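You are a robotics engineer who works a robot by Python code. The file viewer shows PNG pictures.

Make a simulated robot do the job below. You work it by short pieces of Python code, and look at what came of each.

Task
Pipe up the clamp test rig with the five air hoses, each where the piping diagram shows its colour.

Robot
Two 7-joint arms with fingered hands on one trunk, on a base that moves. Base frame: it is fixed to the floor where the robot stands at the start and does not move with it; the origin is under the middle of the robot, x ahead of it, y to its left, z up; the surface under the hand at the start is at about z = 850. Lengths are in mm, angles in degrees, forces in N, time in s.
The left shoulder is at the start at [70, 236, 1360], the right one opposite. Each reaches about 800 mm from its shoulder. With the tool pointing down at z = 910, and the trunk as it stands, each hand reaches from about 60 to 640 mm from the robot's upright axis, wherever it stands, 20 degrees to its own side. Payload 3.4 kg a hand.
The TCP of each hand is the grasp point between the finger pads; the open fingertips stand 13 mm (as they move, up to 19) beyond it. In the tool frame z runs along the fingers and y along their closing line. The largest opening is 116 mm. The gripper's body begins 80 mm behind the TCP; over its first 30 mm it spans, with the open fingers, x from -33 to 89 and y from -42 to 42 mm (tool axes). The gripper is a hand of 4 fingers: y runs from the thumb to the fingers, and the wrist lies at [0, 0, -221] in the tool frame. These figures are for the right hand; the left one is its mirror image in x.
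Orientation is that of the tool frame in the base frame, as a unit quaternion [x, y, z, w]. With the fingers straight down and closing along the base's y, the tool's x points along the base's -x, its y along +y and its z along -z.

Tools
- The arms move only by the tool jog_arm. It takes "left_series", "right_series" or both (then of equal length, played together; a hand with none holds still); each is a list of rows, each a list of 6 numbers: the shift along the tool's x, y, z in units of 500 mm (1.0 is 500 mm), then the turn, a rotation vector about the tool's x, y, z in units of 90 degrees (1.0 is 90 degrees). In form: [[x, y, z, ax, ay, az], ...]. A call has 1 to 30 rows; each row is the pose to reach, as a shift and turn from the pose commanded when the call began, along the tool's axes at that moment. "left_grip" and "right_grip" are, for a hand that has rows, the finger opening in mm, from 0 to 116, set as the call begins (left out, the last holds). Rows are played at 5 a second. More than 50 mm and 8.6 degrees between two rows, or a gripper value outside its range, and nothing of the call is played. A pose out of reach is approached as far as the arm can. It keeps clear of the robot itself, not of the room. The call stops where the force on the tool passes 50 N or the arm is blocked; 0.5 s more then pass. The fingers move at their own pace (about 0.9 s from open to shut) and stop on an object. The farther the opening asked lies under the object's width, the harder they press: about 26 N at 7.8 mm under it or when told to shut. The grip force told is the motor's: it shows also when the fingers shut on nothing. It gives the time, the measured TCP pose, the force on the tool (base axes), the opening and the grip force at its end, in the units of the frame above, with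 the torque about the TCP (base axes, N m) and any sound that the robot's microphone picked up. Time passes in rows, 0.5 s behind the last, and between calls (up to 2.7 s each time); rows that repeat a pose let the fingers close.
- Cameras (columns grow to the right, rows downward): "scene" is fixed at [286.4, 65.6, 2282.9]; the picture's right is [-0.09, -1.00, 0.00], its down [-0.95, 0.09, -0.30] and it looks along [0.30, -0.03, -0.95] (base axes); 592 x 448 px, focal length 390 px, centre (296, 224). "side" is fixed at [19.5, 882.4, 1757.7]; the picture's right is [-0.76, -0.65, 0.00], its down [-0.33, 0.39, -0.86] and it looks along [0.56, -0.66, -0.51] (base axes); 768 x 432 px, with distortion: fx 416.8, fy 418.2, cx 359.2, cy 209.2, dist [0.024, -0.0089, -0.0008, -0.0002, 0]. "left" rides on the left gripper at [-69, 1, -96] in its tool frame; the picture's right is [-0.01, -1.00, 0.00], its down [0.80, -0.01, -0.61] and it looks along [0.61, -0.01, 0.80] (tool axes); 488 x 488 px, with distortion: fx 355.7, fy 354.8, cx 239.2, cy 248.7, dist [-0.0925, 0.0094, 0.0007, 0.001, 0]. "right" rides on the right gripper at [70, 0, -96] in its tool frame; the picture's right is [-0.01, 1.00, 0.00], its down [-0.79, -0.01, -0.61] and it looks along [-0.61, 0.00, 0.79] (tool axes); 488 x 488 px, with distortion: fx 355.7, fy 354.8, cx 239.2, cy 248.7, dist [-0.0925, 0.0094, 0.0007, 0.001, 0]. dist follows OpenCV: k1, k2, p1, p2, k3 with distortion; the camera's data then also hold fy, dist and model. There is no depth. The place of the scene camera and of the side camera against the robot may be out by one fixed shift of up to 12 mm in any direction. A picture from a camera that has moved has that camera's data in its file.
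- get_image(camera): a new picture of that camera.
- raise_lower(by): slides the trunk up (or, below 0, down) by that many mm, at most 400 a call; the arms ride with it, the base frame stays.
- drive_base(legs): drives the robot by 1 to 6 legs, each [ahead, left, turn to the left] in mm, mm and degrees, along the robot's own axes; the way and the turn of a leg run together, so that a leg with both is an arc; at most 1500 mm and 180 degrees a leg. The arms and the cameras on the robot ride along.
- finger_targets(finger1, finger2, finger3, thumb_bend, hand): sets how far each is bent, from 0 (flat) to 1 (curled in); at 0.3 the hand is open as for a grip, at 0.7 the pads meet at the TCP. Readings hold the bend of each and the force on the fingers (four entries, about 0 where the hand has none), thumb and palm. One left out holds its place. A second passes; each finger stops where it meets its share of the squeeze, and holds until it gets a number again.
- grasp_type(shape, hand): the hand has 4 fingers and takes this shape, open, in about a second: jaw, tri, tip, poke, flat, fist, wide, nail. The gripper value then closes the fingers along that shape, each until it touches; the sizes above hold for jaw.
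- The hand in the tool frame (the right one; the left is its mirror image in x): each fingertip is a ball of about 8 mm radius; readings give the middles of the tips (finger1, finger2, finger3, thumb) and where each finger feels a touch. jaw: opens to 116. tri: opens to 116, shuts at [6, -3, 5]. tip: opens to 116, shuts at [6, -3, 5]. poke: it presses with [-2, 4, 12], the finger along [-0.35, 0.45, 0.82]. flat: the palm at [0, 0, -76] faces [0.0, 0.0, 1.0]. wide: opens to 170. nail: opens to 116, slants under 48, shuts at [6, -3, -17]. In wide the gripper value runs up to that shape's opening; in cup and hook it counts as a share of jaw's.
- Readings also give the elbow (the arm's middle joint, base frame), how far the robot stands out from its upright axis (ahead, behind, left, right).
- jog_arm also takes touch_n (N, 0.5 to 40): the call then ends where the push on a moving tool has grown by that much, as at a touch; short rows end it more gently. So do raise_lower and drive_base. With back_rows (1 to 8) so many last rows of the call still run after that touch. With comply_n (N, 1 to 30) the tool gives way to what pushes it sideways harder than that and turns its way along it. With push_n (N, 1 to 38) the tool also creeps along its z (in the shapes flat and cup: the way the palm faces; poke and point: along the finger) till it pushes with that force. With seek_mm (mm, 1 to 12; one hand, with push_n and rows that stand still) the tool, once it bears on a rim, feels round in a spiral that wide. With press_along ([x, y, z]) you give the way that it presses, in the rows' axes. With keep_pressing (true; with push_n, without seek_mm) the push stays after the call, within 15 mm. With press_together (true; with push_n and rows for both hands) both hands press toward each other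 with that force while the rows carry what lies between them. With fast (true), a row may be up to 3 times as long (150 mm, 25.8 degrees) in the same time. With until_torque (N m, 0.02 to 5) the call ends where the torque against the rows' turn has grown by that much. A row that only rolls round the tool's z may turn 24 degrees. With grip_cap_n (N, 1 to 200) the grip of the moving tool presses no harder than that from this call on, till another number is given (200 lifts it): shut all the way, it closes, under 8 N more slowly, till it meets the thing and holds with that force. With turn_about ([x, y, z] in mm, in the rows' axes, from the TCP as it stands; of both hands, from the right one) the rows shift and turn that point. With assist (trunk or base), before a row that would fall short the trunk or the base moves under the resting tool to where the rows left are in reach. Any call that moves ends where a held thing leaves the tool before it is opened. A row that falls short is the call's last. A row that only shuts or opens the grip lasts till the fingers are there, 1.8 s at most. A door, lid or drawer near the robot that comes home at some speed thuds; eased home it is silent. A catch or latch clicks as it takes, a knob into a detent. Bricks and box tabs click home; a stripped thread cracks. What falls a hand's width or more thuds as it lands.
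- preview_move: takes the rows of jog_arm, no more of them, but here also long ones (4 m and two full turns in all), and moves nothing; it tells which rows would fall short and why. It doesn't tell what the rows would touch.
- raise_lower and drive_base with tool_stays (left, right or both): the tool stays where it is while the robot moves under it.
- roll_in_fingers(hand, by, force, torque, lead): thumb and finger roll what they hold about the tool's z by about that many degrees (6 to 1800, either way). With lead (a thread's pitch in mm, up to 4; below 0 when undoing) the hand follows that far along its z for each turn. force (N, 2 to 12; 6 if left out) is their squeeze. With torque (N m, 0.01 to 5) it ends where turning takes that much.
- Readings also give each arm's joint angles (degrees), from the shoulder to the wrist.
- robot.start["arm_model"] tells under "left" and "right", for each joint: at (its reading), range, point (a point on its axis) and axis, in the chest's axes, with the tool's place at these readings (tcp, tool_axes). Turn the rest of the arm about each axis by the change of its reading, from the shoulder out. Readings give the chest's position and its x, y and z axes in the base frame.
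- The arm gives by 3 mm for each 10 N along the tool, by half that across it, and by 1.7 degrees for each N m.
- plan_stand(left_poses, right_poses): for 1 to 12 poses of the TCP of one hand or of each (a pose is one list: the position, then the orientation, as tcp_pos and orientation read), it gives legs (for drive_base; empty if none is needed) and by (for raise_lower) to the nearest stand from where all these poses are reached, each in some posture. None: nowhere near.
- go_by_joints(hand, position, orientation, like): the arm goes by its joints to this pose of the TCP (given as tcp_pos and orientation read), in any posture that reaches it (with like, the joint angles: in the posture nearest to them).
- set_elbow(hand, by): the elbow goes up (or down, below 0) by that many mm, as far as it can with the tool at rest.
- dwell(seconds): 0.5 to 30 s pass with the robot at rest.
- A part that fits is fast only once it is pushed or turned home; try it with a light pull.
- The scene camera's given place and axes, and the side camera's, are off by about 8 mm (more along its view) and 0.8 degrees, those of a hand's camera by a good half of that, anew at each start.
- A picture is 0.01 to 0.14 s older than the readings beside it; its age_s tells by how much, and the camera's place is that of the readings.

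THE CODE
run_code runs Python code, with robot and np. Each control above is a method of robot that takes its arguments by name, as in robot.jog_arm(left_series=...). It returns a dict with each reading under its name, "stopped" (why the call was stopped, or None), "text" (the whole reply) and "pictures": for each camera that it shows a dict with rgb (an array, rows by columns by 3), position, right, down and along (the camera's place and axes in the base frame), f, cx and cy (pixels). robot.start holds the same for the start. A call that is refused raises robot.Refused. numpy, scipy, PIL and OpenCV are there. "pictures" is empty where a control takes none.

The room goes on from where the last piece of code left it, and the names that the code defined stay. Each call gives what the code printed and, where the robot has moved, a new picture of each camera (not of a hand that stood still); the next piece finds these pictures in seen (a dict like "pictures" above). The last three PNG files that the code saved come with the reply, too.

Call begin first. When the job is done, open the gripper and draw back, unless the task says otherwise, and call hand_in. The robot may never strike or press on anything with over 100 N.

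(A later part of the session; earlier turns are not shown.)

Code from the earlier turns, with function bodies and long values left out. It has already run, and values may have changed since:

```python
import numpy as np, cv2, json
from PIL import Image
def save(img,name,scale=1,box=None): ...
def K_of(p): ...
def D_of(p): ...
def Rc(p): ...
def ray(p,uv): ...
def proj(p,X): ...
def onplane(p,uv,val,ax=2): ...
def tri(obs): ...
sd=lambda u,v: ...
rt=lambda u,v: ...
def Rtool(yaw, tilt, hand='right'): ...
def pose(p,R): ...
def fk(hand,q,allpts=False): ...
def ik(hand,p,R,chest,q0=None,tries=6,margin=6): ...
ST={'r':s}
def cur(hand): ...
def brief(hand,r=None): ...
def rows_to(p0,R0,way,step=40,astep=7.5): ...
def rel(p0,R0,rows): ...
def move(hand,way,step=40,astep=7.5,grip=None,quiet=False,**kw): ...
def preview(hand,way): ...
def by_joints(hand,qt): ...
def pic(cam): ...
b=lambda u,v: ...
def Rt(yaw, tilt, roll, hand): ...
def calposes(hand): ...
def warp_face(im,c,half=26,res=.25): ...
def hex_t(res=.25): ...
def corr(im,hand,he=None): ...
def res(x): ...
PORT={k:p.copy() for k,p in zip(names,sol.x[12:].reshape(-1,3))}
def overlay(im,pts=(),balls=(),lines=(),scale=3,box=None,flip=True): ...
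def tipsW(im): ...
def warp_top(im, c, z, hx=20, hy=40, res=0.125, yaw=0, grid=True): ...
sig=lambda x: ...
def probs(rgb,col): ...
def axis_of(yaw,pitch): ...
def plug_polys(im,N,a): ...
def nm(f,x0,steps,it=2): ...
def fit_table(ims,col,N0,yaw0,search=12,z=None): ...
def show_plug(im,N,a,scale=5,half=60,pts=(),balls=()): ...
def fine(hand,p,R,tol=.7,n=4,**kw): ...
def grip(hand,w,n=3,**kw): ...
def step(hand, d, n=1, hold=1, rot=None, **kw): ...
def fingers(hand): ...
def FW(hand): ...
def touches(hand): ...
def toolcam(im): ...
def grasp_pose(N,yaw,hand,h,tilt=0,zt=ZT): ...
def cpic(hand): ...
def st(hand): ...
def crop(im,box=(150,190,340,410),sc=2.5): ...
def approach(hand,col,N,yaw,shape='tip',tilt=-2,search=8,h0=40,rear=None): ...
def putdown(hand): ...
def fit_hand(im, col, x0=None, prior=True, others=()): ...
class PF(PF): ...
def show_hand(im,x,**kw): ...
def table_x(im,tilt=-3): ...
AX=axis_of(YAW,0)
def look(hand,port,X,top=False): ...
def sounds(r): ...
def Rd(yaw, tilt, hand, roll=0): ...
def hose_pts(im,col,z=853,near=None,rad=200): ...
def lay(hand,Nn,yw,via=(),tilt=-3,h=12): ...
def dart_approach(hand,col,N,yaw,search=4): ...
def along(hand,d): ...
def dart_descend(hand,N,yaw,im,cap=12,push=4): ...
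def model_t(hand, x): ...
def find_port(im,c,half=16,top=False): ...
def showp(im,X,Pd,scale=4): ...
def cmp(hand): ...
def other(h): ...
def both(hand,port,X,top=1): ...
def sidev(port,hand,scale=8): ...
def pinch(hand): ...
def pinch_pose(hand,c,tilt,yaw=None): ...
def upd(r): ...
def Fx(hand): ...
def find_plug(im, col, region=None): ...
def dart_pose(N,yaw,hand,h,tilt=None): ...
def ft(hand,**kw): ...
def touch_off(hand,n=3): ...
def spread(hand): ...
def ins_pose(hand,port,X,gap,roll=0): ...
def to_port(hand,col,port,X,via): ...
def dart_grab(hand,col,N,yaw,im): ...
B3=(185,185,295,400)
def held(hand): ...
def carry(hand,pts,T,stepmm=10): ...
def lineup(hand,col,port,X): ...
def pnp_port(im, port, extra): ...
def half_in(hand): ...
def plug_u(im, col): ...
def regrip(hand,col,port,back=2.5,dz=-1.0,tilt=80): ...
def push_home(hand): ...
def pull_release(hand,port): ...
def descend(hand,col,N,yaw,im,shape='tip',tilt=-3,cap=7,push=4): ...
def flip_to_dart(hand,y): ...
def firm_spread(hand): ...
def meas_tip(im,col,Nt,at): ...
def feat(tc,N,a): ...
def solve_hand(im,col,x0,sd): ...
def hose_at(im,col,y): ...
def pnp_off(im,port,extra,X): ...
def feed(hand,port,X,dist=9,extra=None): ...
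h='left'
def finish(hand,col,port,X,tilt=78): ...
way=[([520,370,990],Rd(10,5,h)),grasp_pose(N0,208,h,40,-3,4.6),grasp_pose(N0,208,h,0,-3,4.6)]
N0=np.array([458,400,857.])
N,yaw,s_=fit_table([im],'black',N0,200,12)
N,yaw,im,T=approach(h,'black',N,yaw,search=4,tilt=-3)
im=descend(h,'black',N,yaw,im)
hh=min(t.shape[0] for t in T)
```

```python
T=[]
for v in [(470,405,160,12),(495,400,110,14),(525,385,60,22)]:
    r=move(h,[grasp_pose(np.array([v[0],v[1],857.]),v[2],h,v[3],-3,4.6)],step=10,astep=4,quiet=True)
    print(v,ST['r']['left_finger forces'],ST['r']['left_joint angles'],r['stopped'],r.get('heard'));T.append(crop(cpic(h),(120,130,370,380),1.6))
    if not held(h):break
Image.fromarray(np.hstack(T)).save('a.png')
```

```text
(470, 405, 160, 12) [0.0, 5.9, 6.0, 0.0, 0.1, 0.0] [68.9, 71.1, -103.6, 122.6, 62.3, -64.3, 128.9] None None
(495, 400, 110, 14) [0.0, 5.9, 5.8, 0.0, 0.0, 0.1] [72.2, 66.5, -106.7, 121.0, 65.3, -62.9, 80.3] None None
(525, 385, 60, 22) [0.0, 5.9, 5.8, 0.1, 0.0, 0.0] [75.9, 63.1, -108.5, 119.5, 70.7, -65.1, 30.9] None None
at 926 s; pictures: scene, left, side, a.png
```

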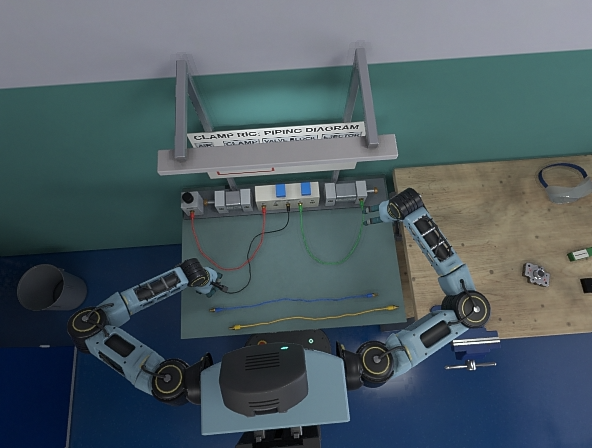

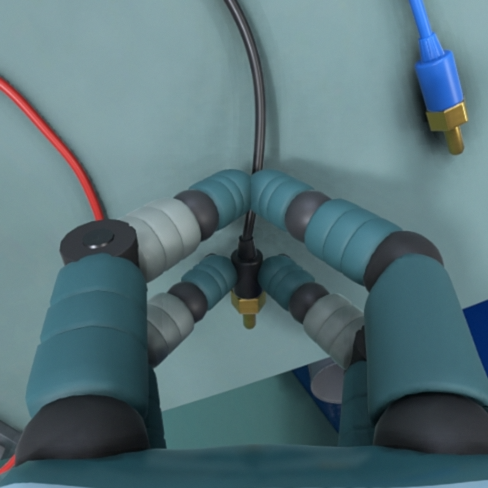

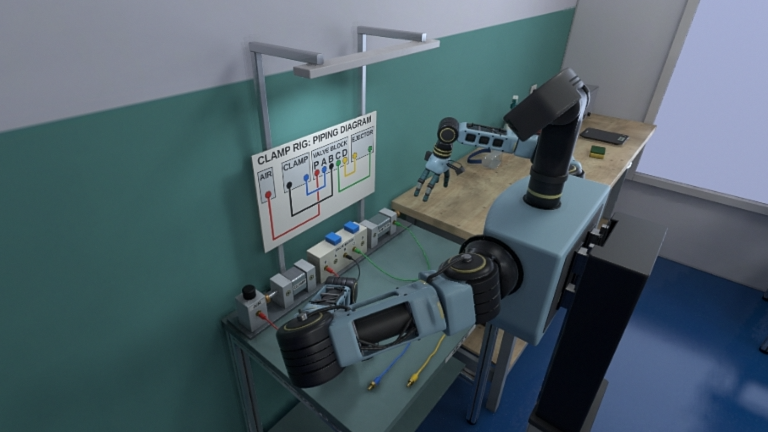

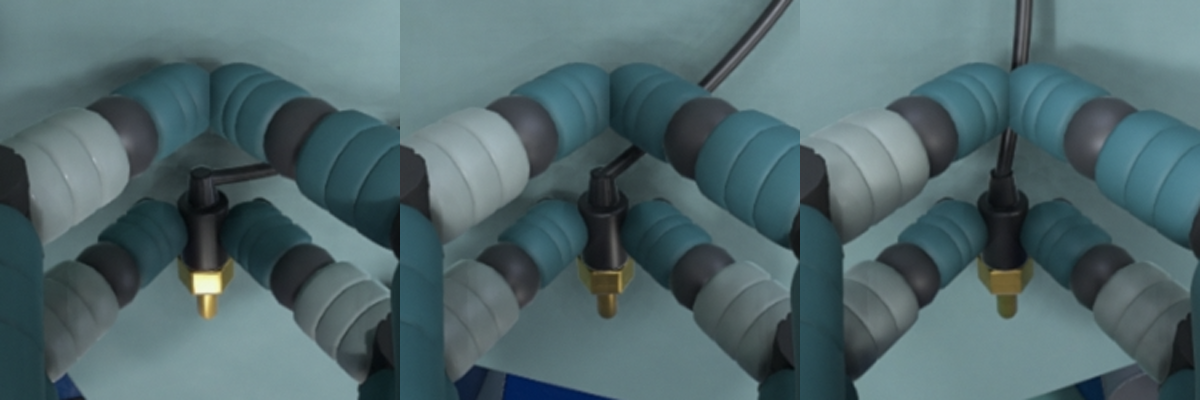

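```python
ok=True
for v in [(590,352,20,24),(650,322,3,20)]:
    r=move(h,[grasp_pose(np.array([v[0],v[1],857.]),v[2],h,v[3],-3,4.6)],step=10,astep=4,quiet=True)
    print(v,ST['r']['left_finger forces'],ST['r']['left_joint angles'],r['stopped'],r.get('heard'))
    if not held(h):ok=False;break
if ok:
    lay(h,[700,310],0)
    im=cpic(h);N,yaw,s_=fit_table([im],'black',np.array([700,310,857.]),0,8);print(N,yaw,s_)
    Image.fromarray(show_plug(im,N,axis_of(yaw,0),half=80,scale=4)).save('a.png')
```

```text
(590, 352, 20, 24) [0.0, 5.9, 5.8, 0.0, 0.0, 0.1] [79.7, 52.6, -108.8, 107.5, 78.2, -67.0, -12.1] None None
(650, 322, 3, 20) [0.0, 5.8, 5.8, 0.0, 0.0, 0.0] [80.7, 41.3, -108.3, 91.9, 84.0, -67.5, -35.1] None None
left t 931.9 p [664.7, 310.9, 878.4] F [-0.7, 0.5, -0.4] T [0.02, -0.01, 0.01] w 3.9 g 7.0 stop None {}
   err [-0.07  0.9   0.81] 0.4 q [78.2, 32.5, -105.4, 75.3, 87.6, -68.6, -45.4]
   tips [[-18.9, 6.1, 2.4], [19.3, 11.9, 3.8], [19.7, -12.1, 3.2], [-18.7, -5.3, 2.1]] ff [0.1, 5.8, 5.8, 0.0, 0.0, 0.0] bend [0.71, 0.68, 0.68, 0.73] tip
[700.63 311.35 857.  ] 4.6556710851258964 248.84675223625868
at 936 s; pictures: scene, left, side, a.png
```

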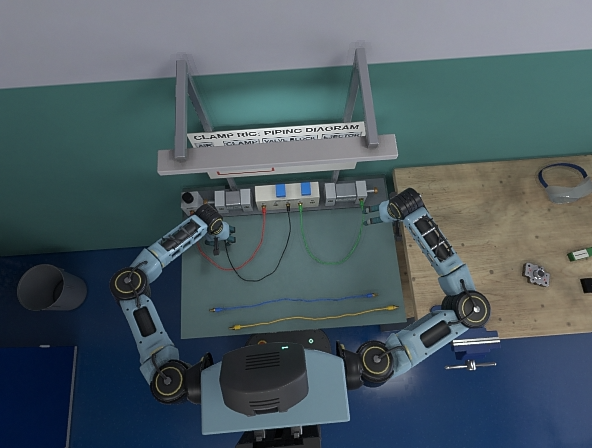

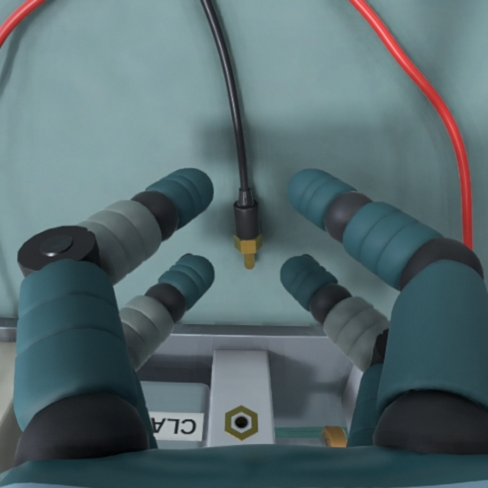

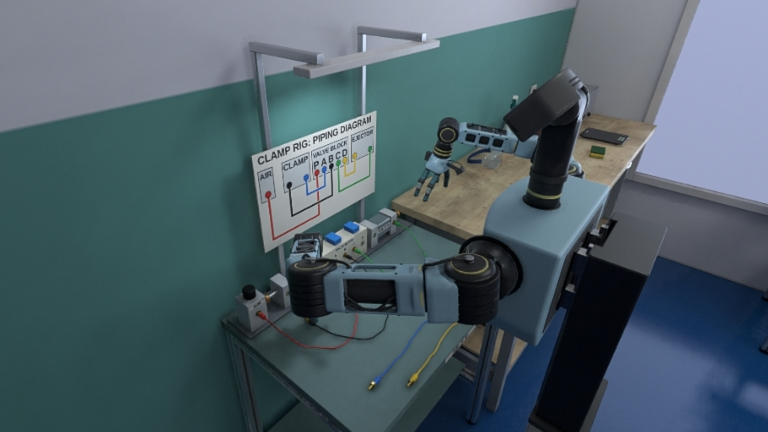

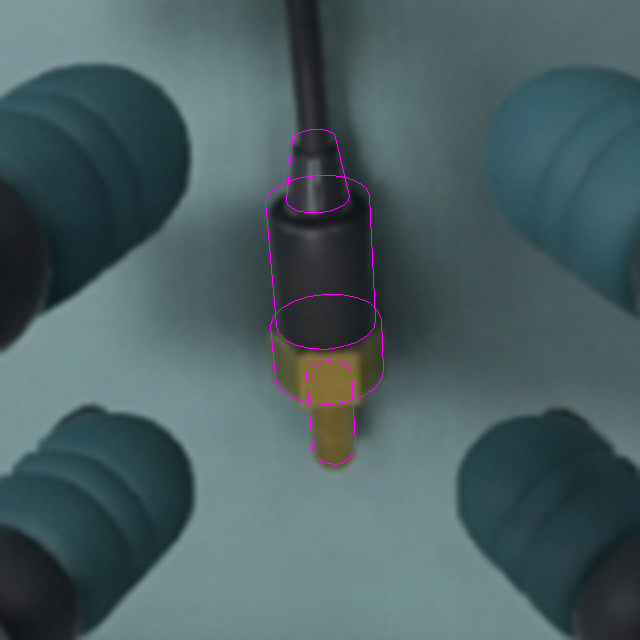

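```python
NB,yB=N.copy(),yaw
flip_to_dart(h,311)
grip(h,25)
N,yaw,im,T=dart_approach(h,'black',NB,yB-2,4)
Image.fromarray(np.hstack(T)).save('a.png')
```

```text
left t 945.0 p [680.1, 309.8, 959.6] F [0.2, 0.6, 0.6] T [0.03, -0.01, -0.01] w 25.9 g 0.0 stop None {}
   err [ 0.1 -1.2 -0.4] 0.1 q [23.9, 50.2, -62.5, 117.4, -21.8, -59.7, 173.2]
[308.1, 556.3, 1107.6]
fit [701.29 312.61 857.  ] 5.2 273 elbow [294.4, 529.8, 1077.9] [16.6, 42.5, -56.9, 108.3, -28.9, -55.9, 173.6]
fit [699.93 312.18 857.  ] 5.3 201 elbow [282.8, 511.0, 1056.9] [11.9, 36.9, -52.8, 102.6, -34.3, -54.2, 173.7]
at 948 s; pictures: scene, left, side, a.png
```

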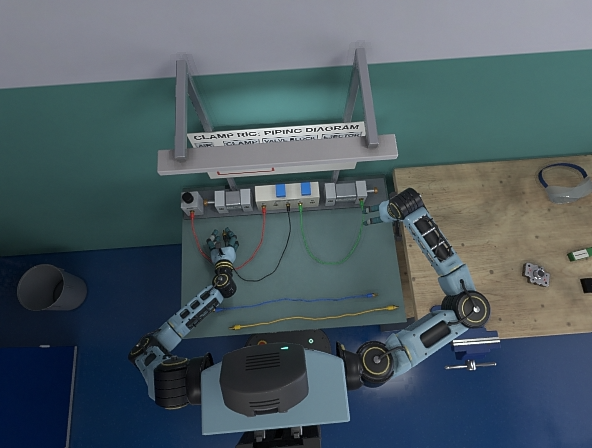

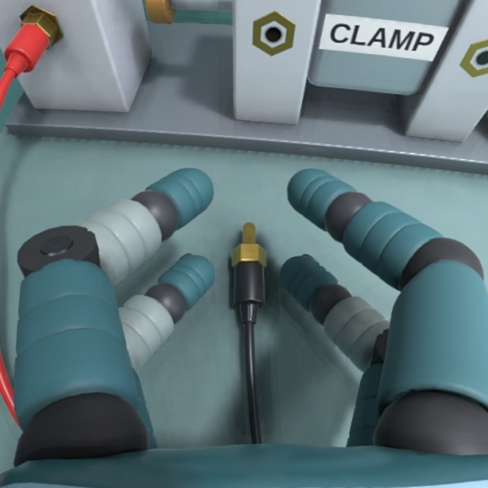

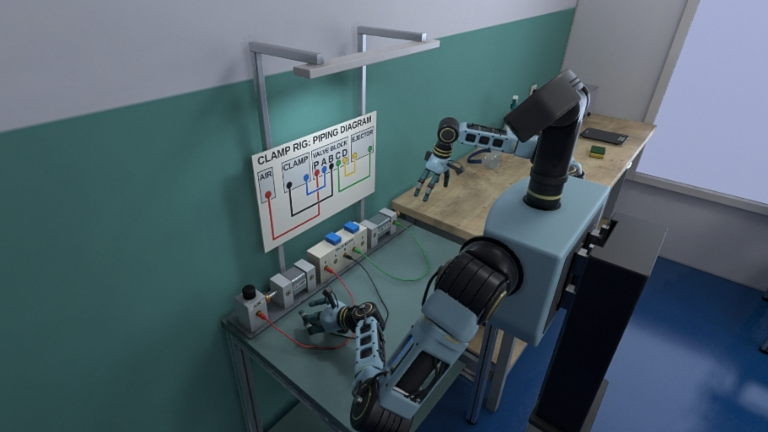

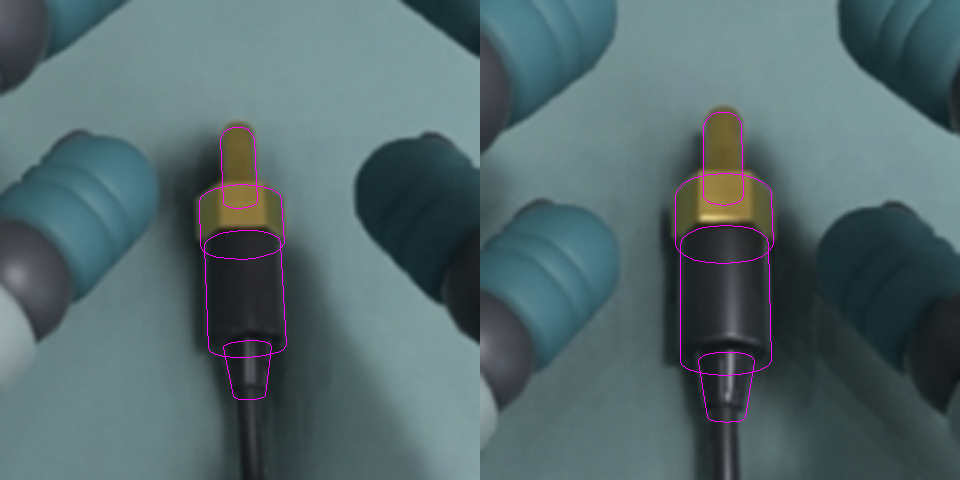

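```python
r=upd(robot.set_elbow(hand=h,by=-30));print(ST['r']['left_elbow'],ST['r']['left_joint angles'],cur(h)[0])
im=cpic(h);N,yaw,s_=fit_table([im],'black',N,yaw,0);print(N,yaw,s_)
X,I=dart_grab(h,'black',N,yaw,im);T=[I]
if held(h):
    ok=carry(h,[(705,310,0,30),(712,309,0,54)],T)
    print(ST['r']['left_joint angles'])
    preview(h,[ins_pose(h,'CL',X,3),pinch_pose(h,PORT['CL']-AX*22,80)])
Image.fromarray(np.hstack(T)).save('a.png')
```

```text
[243.2, 470.2, 1030.4] [0.5, 26.7, -36.6, 102.5, -37.0, -46.6, 159.8] [689.2 311.7 890.5]
[700.93 312.26 857.  ] 5.333510294718938 170.27047041841615
pinch [682.21 311.58 857.73] [0.1, 10.4, 13.2, 0.0, 0.0, 0.0]
meas [207.25 247.07    nan] x [ 0.38 -0.9  18.84  1.13  0.  ]
tips above axis -0.2533333333333392 [0.0, 4.7, 4.6, 0.0, 0.1, 0.1]
(705, 310, 0, 30) [0.0, 4.6, 4.6, 0.0, 0.1, 0.0] [None, [19.4, 5.2, 4.3], [19.1, -6.5, 3.6], None] None None
(712, 309, 0, 54) [0.0, 4.6, 4.6, 0.1, 0.0, 0.0] [None, [18.6, 5.9, 4.2], [19.9, -7.0, 3.8], None] None None
[-2.4, 24.2, -27.7, 108.8, -25.3, -42.7, 141.5]
every row is in reach
left fingertips at the last pose, as now bent (base frame): [[765.0, 334.0, 949.0], [757.0, 320.0, 912.0], [757.0, 295.0, 912.0], [764.0, 278.0, 950.0]]
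at 962 s; pictures: scene, left, side, a.png
```

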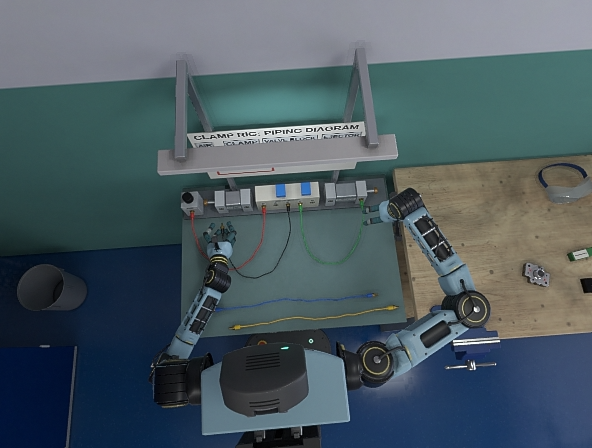

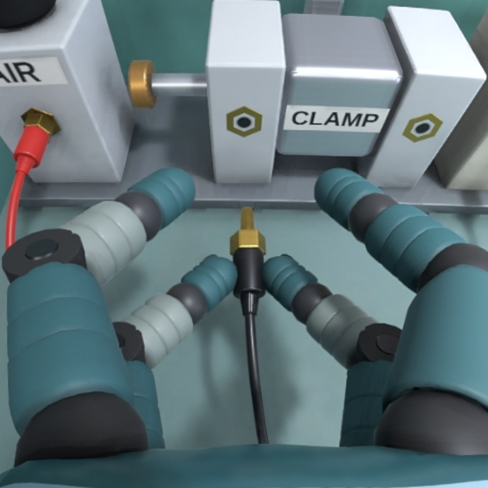

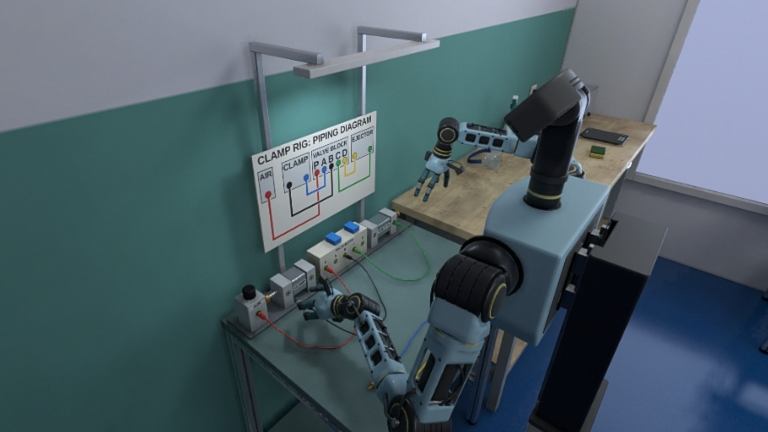

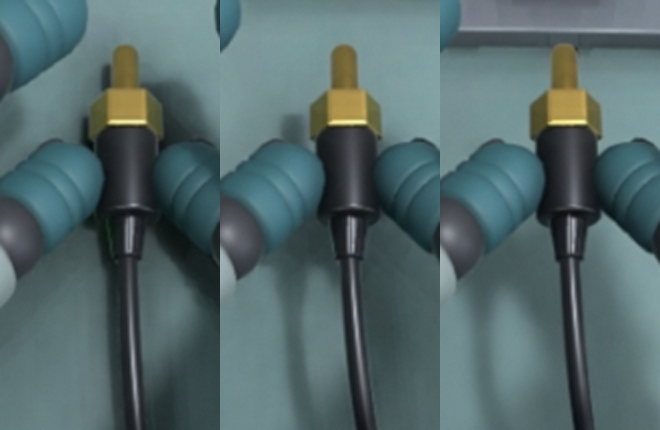

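```python
firm_spread(h)
X,gap,e,T=lineup(h,'black','CL',X)
im=cpic(h);g,off=pnp_off(im,'CL',['CR'],X)
hh=min(t.shape[0] for t in T);Image.fromarray(np.hstack([t[:hh] for t in T])).save('a.png')
```

```text
[0.0, 7.4, 7.3, 0.0, 0.0, 0.0]
meas [207.08 246.87 251.15] x [-0.07 -0.89 18.85  2.21  0.27]
look CL score 0.91 port-map [0.   1.25 0.5 ] gap 11.17 off [3.1  1.56] yaw/pitch -0.9 -0.0
look CL score 0.93 port-map [ 0.   2.  -0.5] gap 4.34 off [-0.76 -0.01] yaw/pitch -0.9 0.0
look CL score 0.93 port-map [0.   1.75 0.5 ] gap 3.91 off [-0.08  1.36] yaw/pitch -0.9 -0.0
pinch [743.44 311.75 912.66] [0.1, 7.4, 7.4, 0.0, 0.0, 0.1] [276.5, 462.6, 1035.8]
pnp ['CL', 'CR'] gap 4.51 off [-0.13  0.4 ]
at 972 s; pictures: scene, left, side, a.png
```

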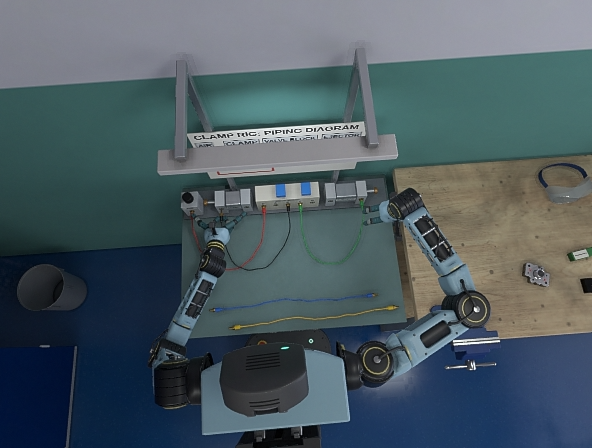

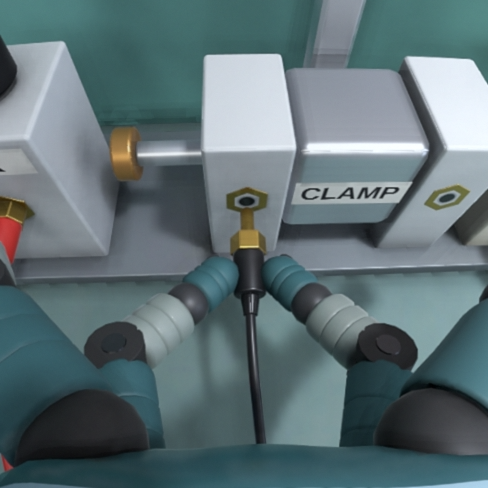

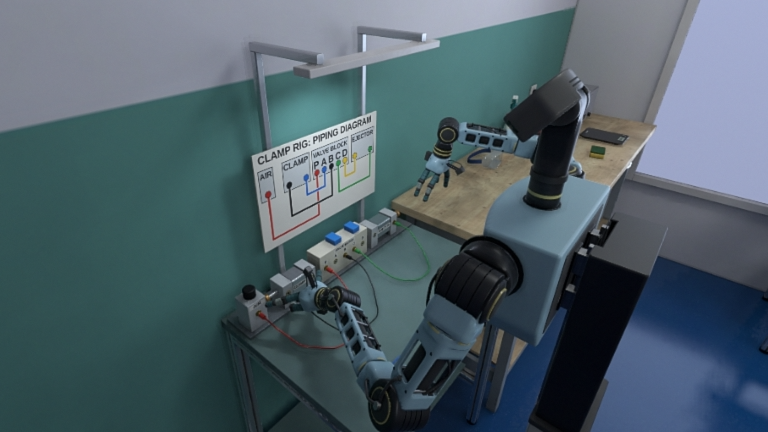

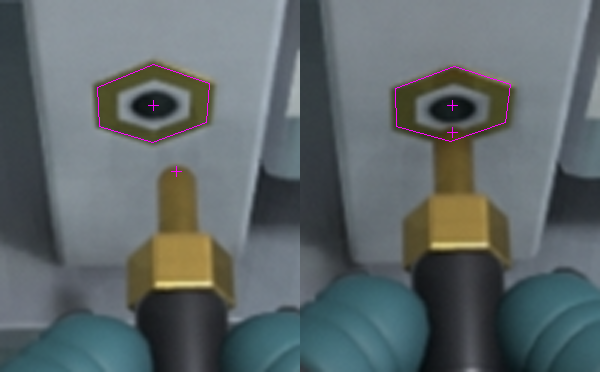

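```python
step(h,[0,-.1,.8],1,1);print(pinch(h))
g=feed(h,'CL',X,10.5,extra=['CR']);print(g,ST['r']['left_finger forces'])
if g<-3: finish(h,'black','CL',X,tilt=80)
```

```text
[743.44 311.25 912.96]
left t 976.4 p [758.1, 312.0, 931.2] F [-1.1, -0.5, -0.3] T [-0.03, -0.02, 0.0] w 168.6 g 7.8 stop stopped in row 14 (left hand): the force on the tool changed by as much as was asked; the commanded pose now lies on the row's line, as far along as the tool got {}
look CL score 0.95 port-map [0.   2.25 2.25] gap -6.09 off [-0.15  3.31] yaw/pitch -0.9 -0.0
pnp ['CL', 'CR'] gap -4.73 off [-0.28  1.13]
-4.73239535825304 [0.0, 7.8, 8.1, 0.0, 0.1, 0.0]
  half [756.3 310.8 931.3] [-3.7, 0.0, 0.1] False
  half [760.7 311.9 931.6] [-4.3, -0.5, -0.1] False
  half [762.1 311.3 931.9] [-8.0, -0.1, 0.7] False
dy 3.555464462896898 pinch [757.74 311.45 912.66] [753.94 312.24 911.19]
above axis -0.2533333333333324 [1.9, -1.0, -0.4] [0.0, 22.6, 23.3, 0.0, 0.0, 0.0]
  push [754.2, 314.3, 930.9] [-3.2, -0.4, 0.5] [0.0, 23.9, 23.9, 0.0] None None
  push [754.9, 313.9, 930.7] [-9.5, -0.1, 0.9] [0.0, 25.8, 26.3, 0.1] None None
  push [756.4, 314.7, 931.0] [-12.6, 1.1, 1.4] [0.0, 27.1, 26.7, 0.0] None None
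  push [758.4, 313.4, 930.7] [-13.1, 1.2, 3.9] [0.1, 27.9, 27.8, 0.0] None None
  push [760.9, 313.8, 931.6] [-15.2, 1.0, 1.5] [0.1, 28.3, 27.1, 0.0] snap None
  pull test 0.6 -> 5.9 moved 0.2 None
left t 1005.1 p [730.2, 314.4, 962.9] F [0.2, 0.4, -0.2] T [-0.03, 0.02, -0.02] w 50.0 g 0.0 stop None {}
at 1005 s; pictures: scene, left, side, b.png, a.png
```

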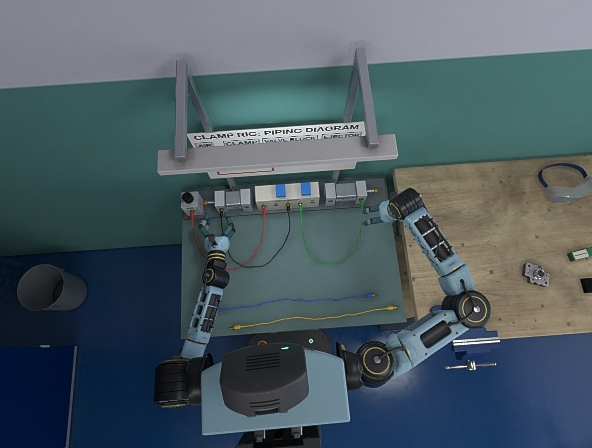

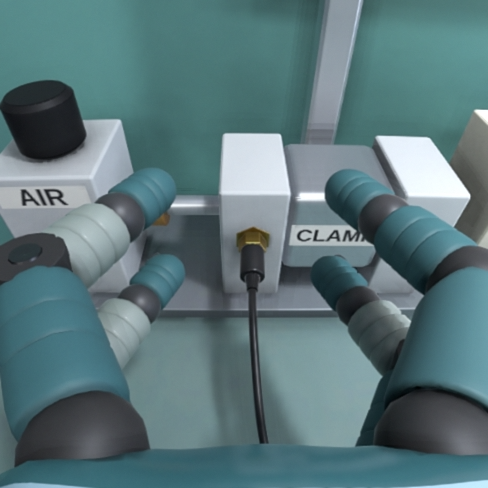

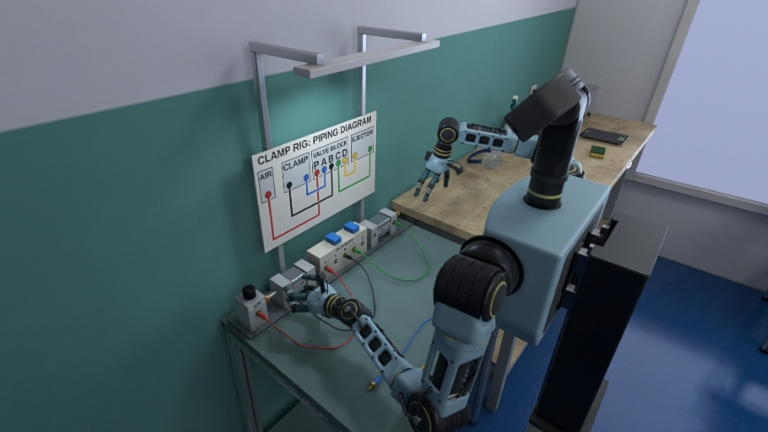

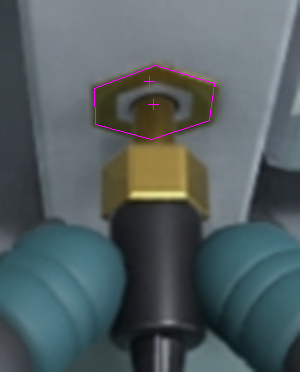

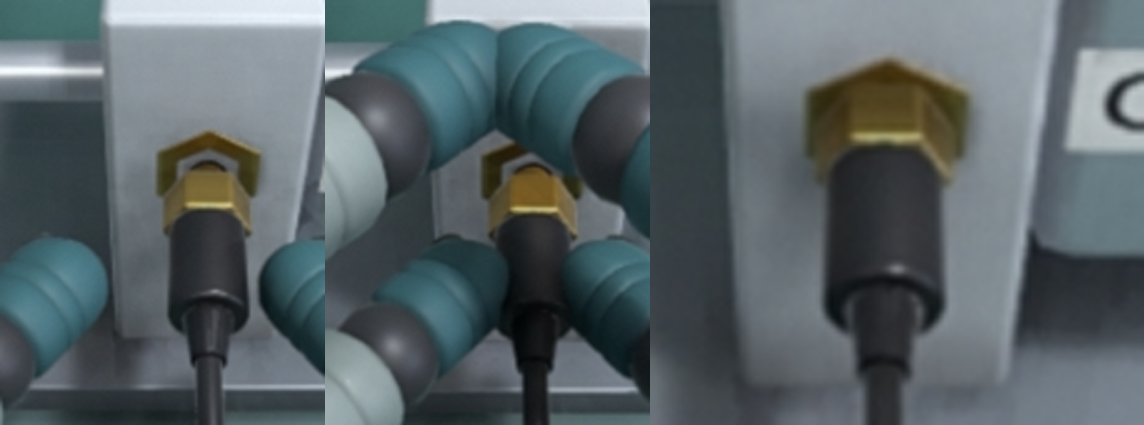

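```python
move(h,[([670,290,1000],Rd(-15,62,h))],grip=25)
r=upd(robot.drive_base(legs=[[0,-140,0]]));print(ST['r']['robot x, y, heading'],r['stopped'],cur(h)[0],ST['r']['right_elbow'])
NBR=np.array([426,-222,857.])
way=[([560,0,990],Rd(-55,62,h)),dart_pose(NBR,-90,h,70),dart_pose(NBR,-90,h,0)]
preview(h,way)
preview(h,way+[dart_pose(np.array([470,-180,857.]),-70,h,20),dart_pose(np.array([540,-60,857.]),-35,h,30),dart_pose(np.array([620,60,857.]),-10,h,54),dart_pose(np.array([712,106,857.]),0,h,54),pinch_pose(h,PORT['A']-AX*22,78)])
sc=pic('scene');save(sc,'b.png',4,(170,180,410,345))
```

```text
left t 1006.5 p [668.8, 289.9, 998.6] F [-0.1, -0.4, -0.8] T [0.02, 0.01, -0.01] w 24.4 g 0.1 stop None {}
   err [-1.2 -0.1 -1.4] 0.4 q [0.1, 41.1, -27.9, 125.3, 1.7, -46.9, 129.0]
[151.5, -7.3, 0.0] None [669.5 152.7 998.3] [328.8, -497.6, 1266.4]
every row is in reach
left fingertips at the last pose, as now bent (base frame): [[445.0, -222.0, 892.0], [446.0, -206.0, 857.0], [406.0, -206.0, 857.0], [405.0, -222.0, 892.0]]
every row is in reach
left fingertips at the last pose, as now bent (base frame): [[764.0, 125.0, 949.0], [756.0, 126.0, 912.0], [755.0, 86.0, 912.0], [763.0, 85.0, 949.0]]
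at 1009 s; pictures: scene, right, left, side, b.png
```

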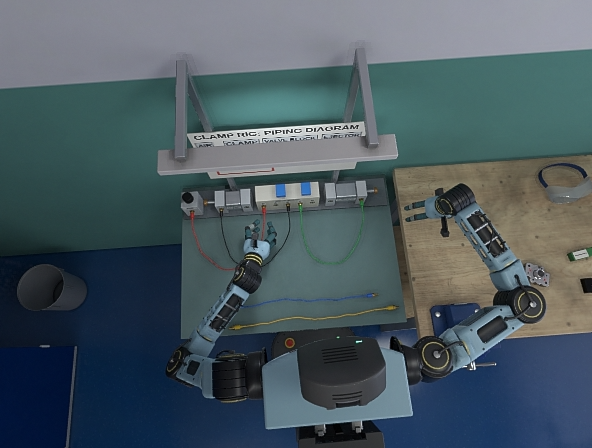

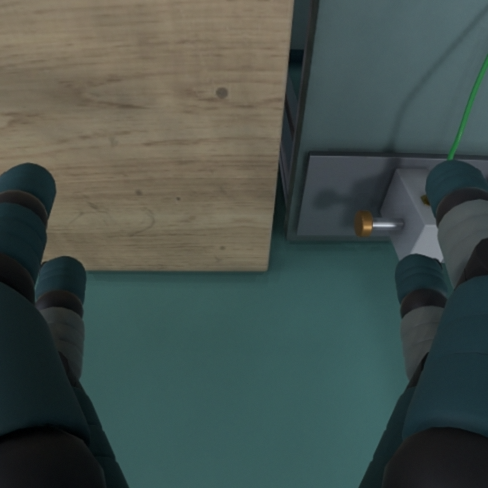

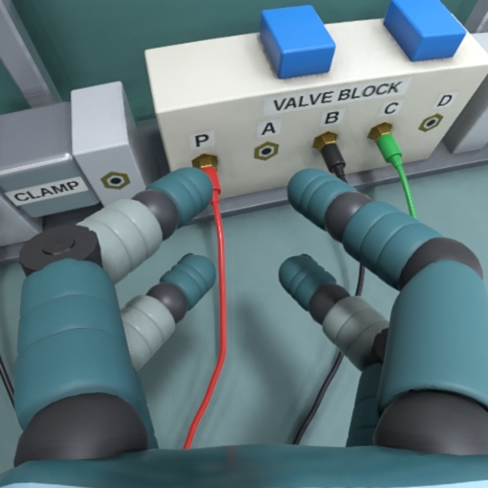

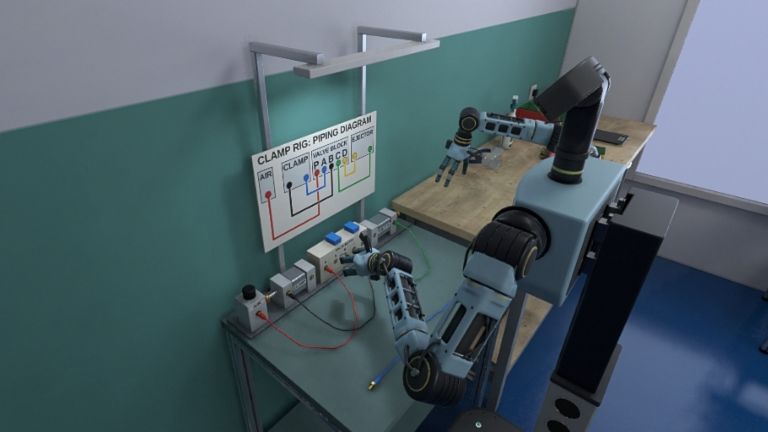

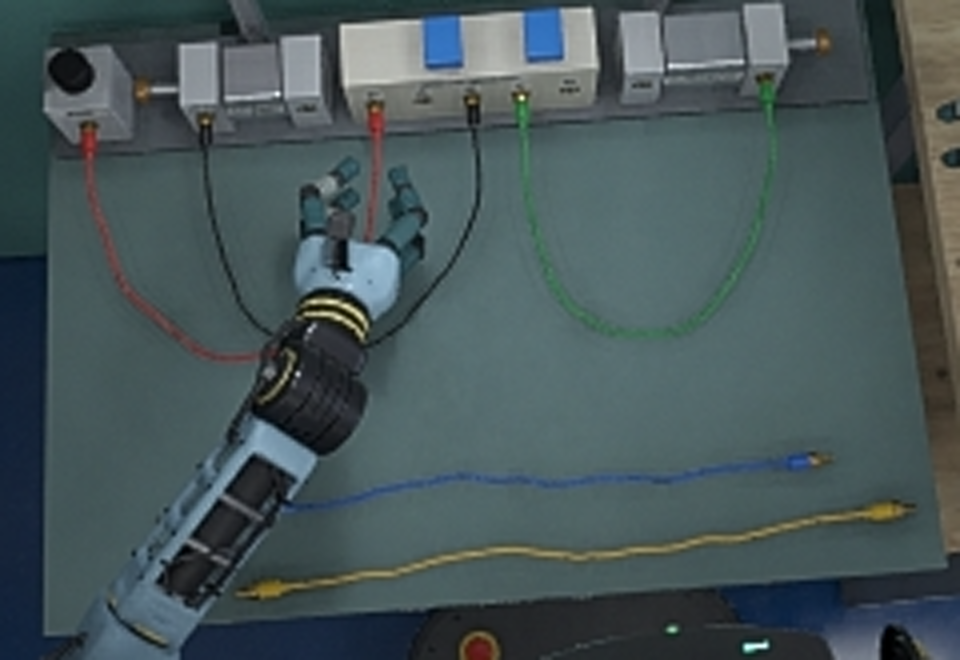

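```python
move(h,[([560,0,990],Rd(-55,62,h)),dart_pose(NBR,-90,h,70)],step=30,astep=6);print(ST['r']['left_elbow'])
im=cpic(h);N,yaw,s_=fit_table([im],'blue',NBR,-90,16);print(N,yaw,s_)
T0=show_plug(im,N,axis_of(yaw,0),half=80,scale=3)
if s_>60:
    N,yaw,im,T=dart_approach(h,'blue',N,yaw,4)
    Image.fromarray(np.hstack([T0]+T)).save('a.png')
else: Image.fromarray(T0).save('a.png')
```

```text
left t 1012.4 p [425.1, -209.2, 945.2] F [-0.3, 0.7, 0.3] T [0.0, 0.01, 0.04] w 24.5 g 0.0 stop None {}
   err [-0.9   0.16 -1.86] 0.1 q [34.5, 19.8, -84.7, 105.8, 49.7, -25.5, 74.9]
[371.6, 292.5, 1062.9]
[ 426.11 -219.34  857.  ] -89.65165227643992 462.62228110272184
fit [ 425.85 -219.12  857.  ] -89.6 442 elbow [372.3, 290.9, 1064.0] [34.3, 19.2, -87.3, 101.0, 52.3, -20.7, 70.9]
fit [ 425.42 -220.17  857.  ] -89.8 447 elbow [368.0, 286.3, 1064.4] [34.5, 18.4, -90.1, 96.4, 55.4, -16.2, 67.6]
at 1014 s; pictures: scene, left, side, a.png
```

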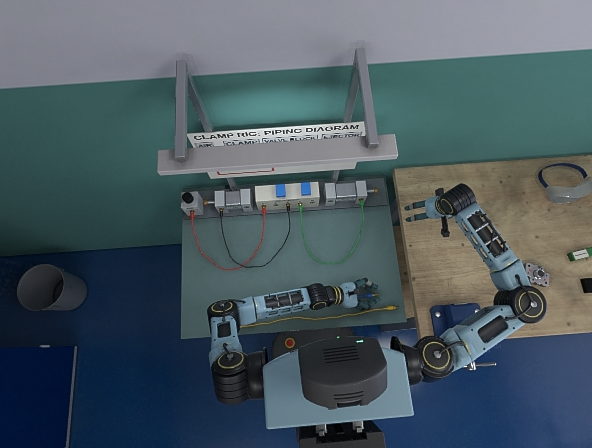

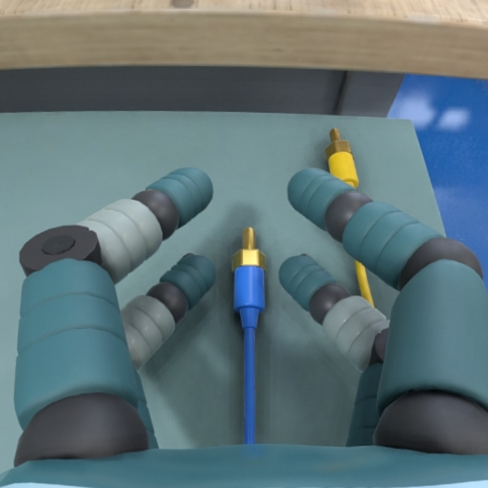

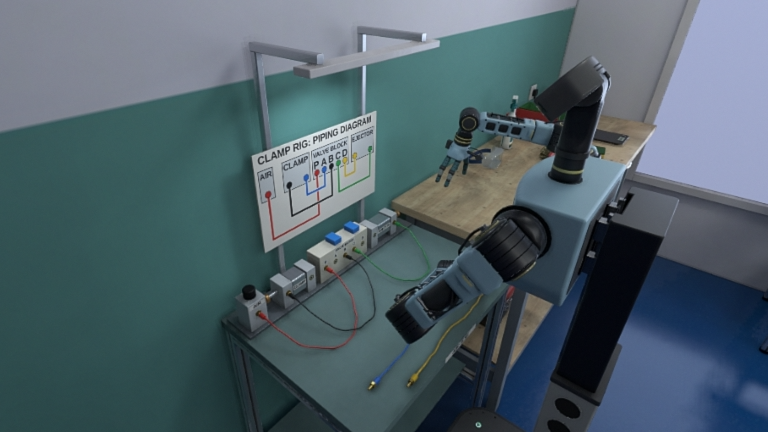

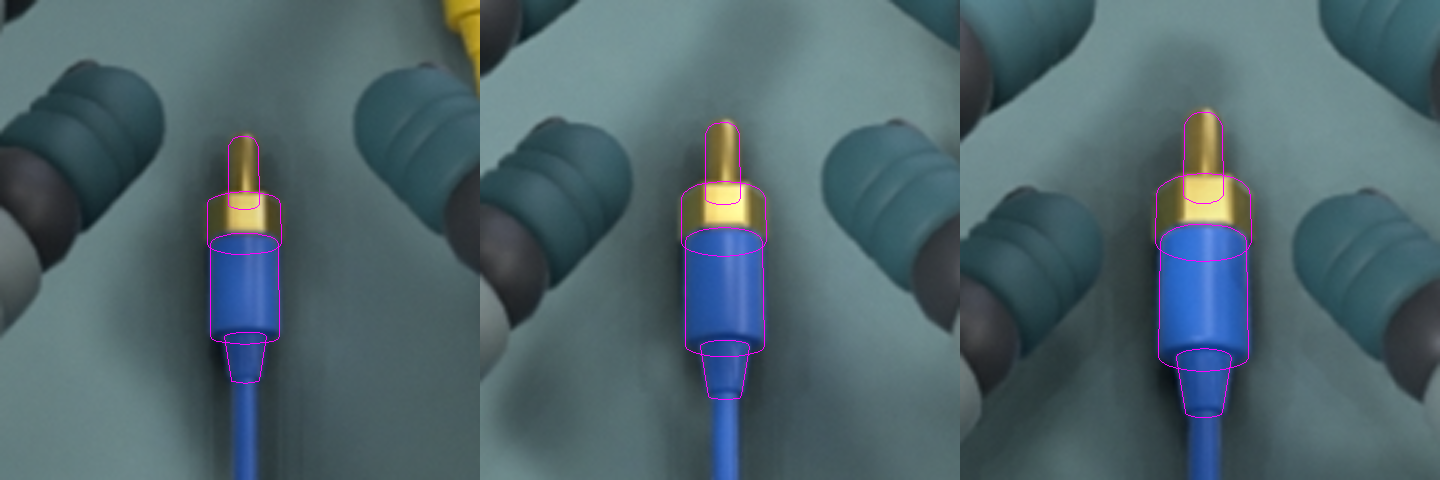

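```python
X,I=dart_grab(h,'blue',N,yaw,im);T=[I]
if held(h):
    ok=carry(h,[(470,-212,-78,14),(540,-175,-55,24),(590,-100,-32,36)],T)
    print(ST['r']['left_joint angles'])
Image.fromarray(np.hstack(T)).save('a.png')
```

```text
pinch [ 428.18 -203.06  858.11] [0.1, 13.4, 12.7, 0.1, 0.1, 0.0]
meas [212.25 244.49 247.18] x [ 1.42 -0.9  16.22  1.46 -0.  ]
tips above axis 0.031666666666664865 [0.0, 5.0, 4.9, 0.1, 0.0, 0.0]
(470, -212, -78, 14) [0.1, 4.8, 4.8, 0.1, 0.1, 0.1] [None, [18.5, 6.8, 6.2], [18.9, -5.4, 5.7], None] None None
(540, -175, -55, 24) [0.1, 4.7, 4.6, 0.0, 0.0, 0.0] [None, [19.2, 7.1, 6.7], [19.6, -5.2, 4.9], None] None None
(590, -100, -32, 36) [0.0, 4.4, 4.5, 0.0, 0.0, 0.1] [None, [18.9, 7.0, 5.8], [18.2, -6.7, 6.1], None] None None
[-18.1, -4.7, -36.5, 105.5, -16.9, -28.2, 92.6]
at 1032 s; pictures: scene, left, side, a.png
```

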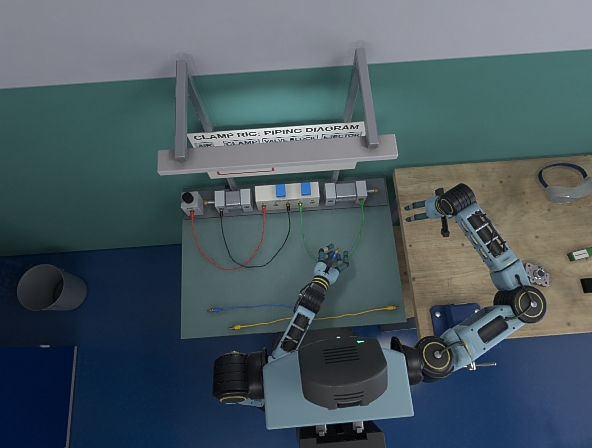

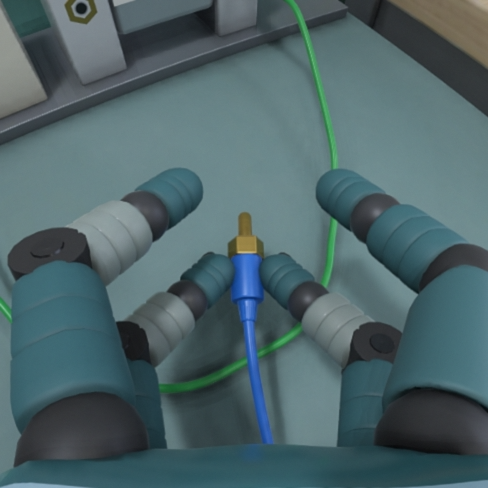

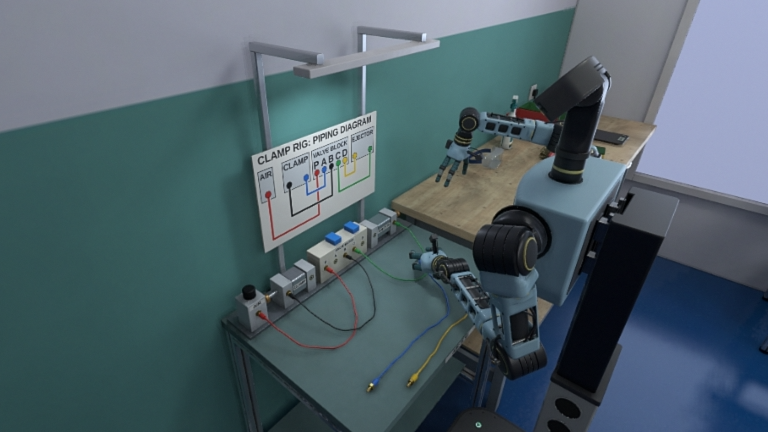

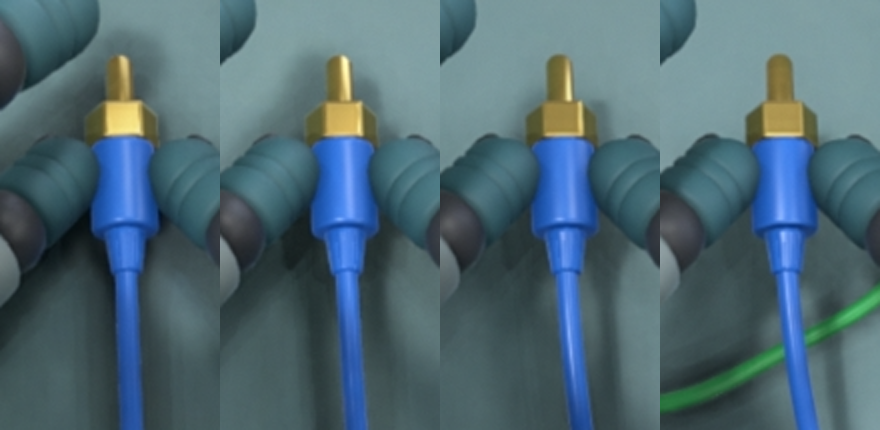

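```python
T=[]
ok=carry(h,[(625,0,-16,48),(665,85,-4,56),(710,106,0,54)],T)
print(ST['r']['left_joint angles'],ST['r']['left_elbow'])
preview(h,[ins_pose(h,'A',X,3),pinch_pose(h,PORT['A']-AX*22,78)])
Image.fromarray(np.hstack(T)).save('a.png')
```

```text
(625, 0, -16, 48) [0.1, 4.4, 4.3, 0.0, 0.1, 0.1] [None, [19.4, 6.5, 5.5], [19.2, -5.4, 6.2], None] None None
(665, 85, -4, 56) [0.0, 4.4, 4.3, 0.1, 0.0, 0.0] [None, [19.7, 6.7, 5.6], [18.9, -5.4, 6.6], None] None None
(710, 106, 0, 54) [0.0, 4.3, 4.4, 0.0, 0.0, 0.1] [None, [18.5, 7.2, 5.8], [19.5, -5.6, 5.4], None] None None
[-10.0, -7.8, -16.1, 105.5, -31.5, -35.2, 113.3] [200.3, 183.2, 1011.5]
every row is in reach
left fingertips at the last pose, as now bent (base frame): [[763.0, 131.0, 948.0], [757.0, 119.0, 910.0], [756.0, 95.0, 910.0], [764.0, 77.0, 947.0]]
at 1039 s; pictures: scene, left, side, a.png
```

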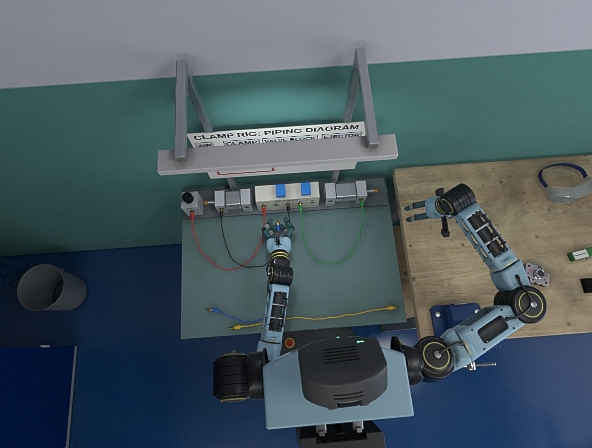

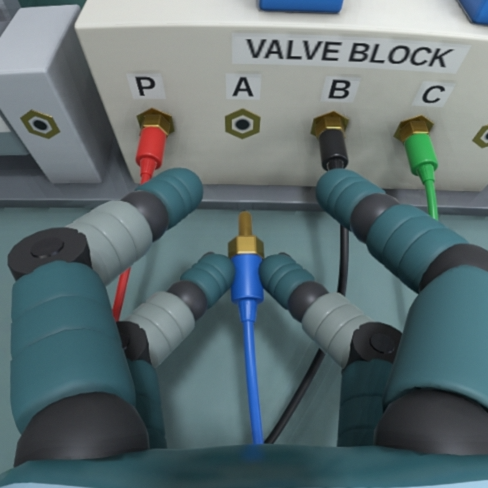

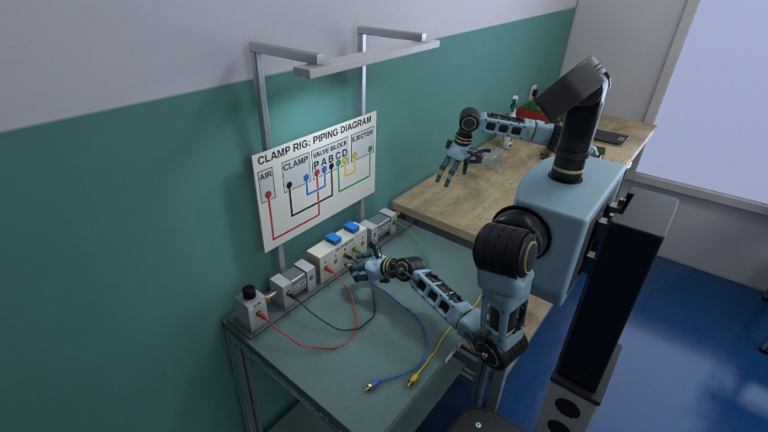

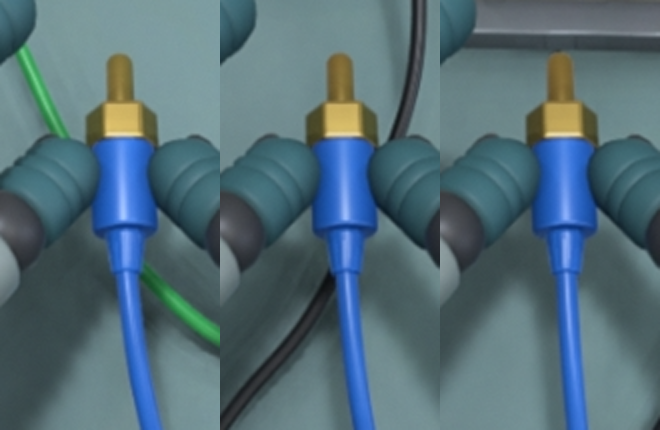

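```python
firm_spread(h)
X,gap,e,T=lineup(h,'blue','A',X)
im=cpic(h);print(proj(im,PORT['CR']),proj(im,PORT['D']));g,off=pnp_off(im,'A',['CR'],X)
hh=min(t.shape[0] for t in T);Image.fromarray(np.hstack([t[:hh] for t in T])).save('a.png')
```

```text
[0.0, 7.2, 7.3, 0.0, 0.1, 0.1]
meas [211.42 244.87 247.19] x [ 1.39 -0.86 16.28  1.21  1.12]
look A score 0.91 port-map [0.   2.25 0.75] gap 12.65 off [1.23 1.38] yaw/pitch -0.6 -0.1
look A score 0.94 port-map [0.   2.   0.75] gap 3.54 off [0.38 1.26] yaw/pitch -0.6 -0.2
pinch [743.33 106.81 912.02] [0.0, 7.1, 7.2, 0.0, 0.1, 0.1] [254.8, 195.5, 1013.5]
[[ 10.51 208.87]] [[529.39 205.46]]
pnp ['A'] gap 3.92 off [0.36 0.68]
at 1050 s; pictures: scene, left, side, a.png
```

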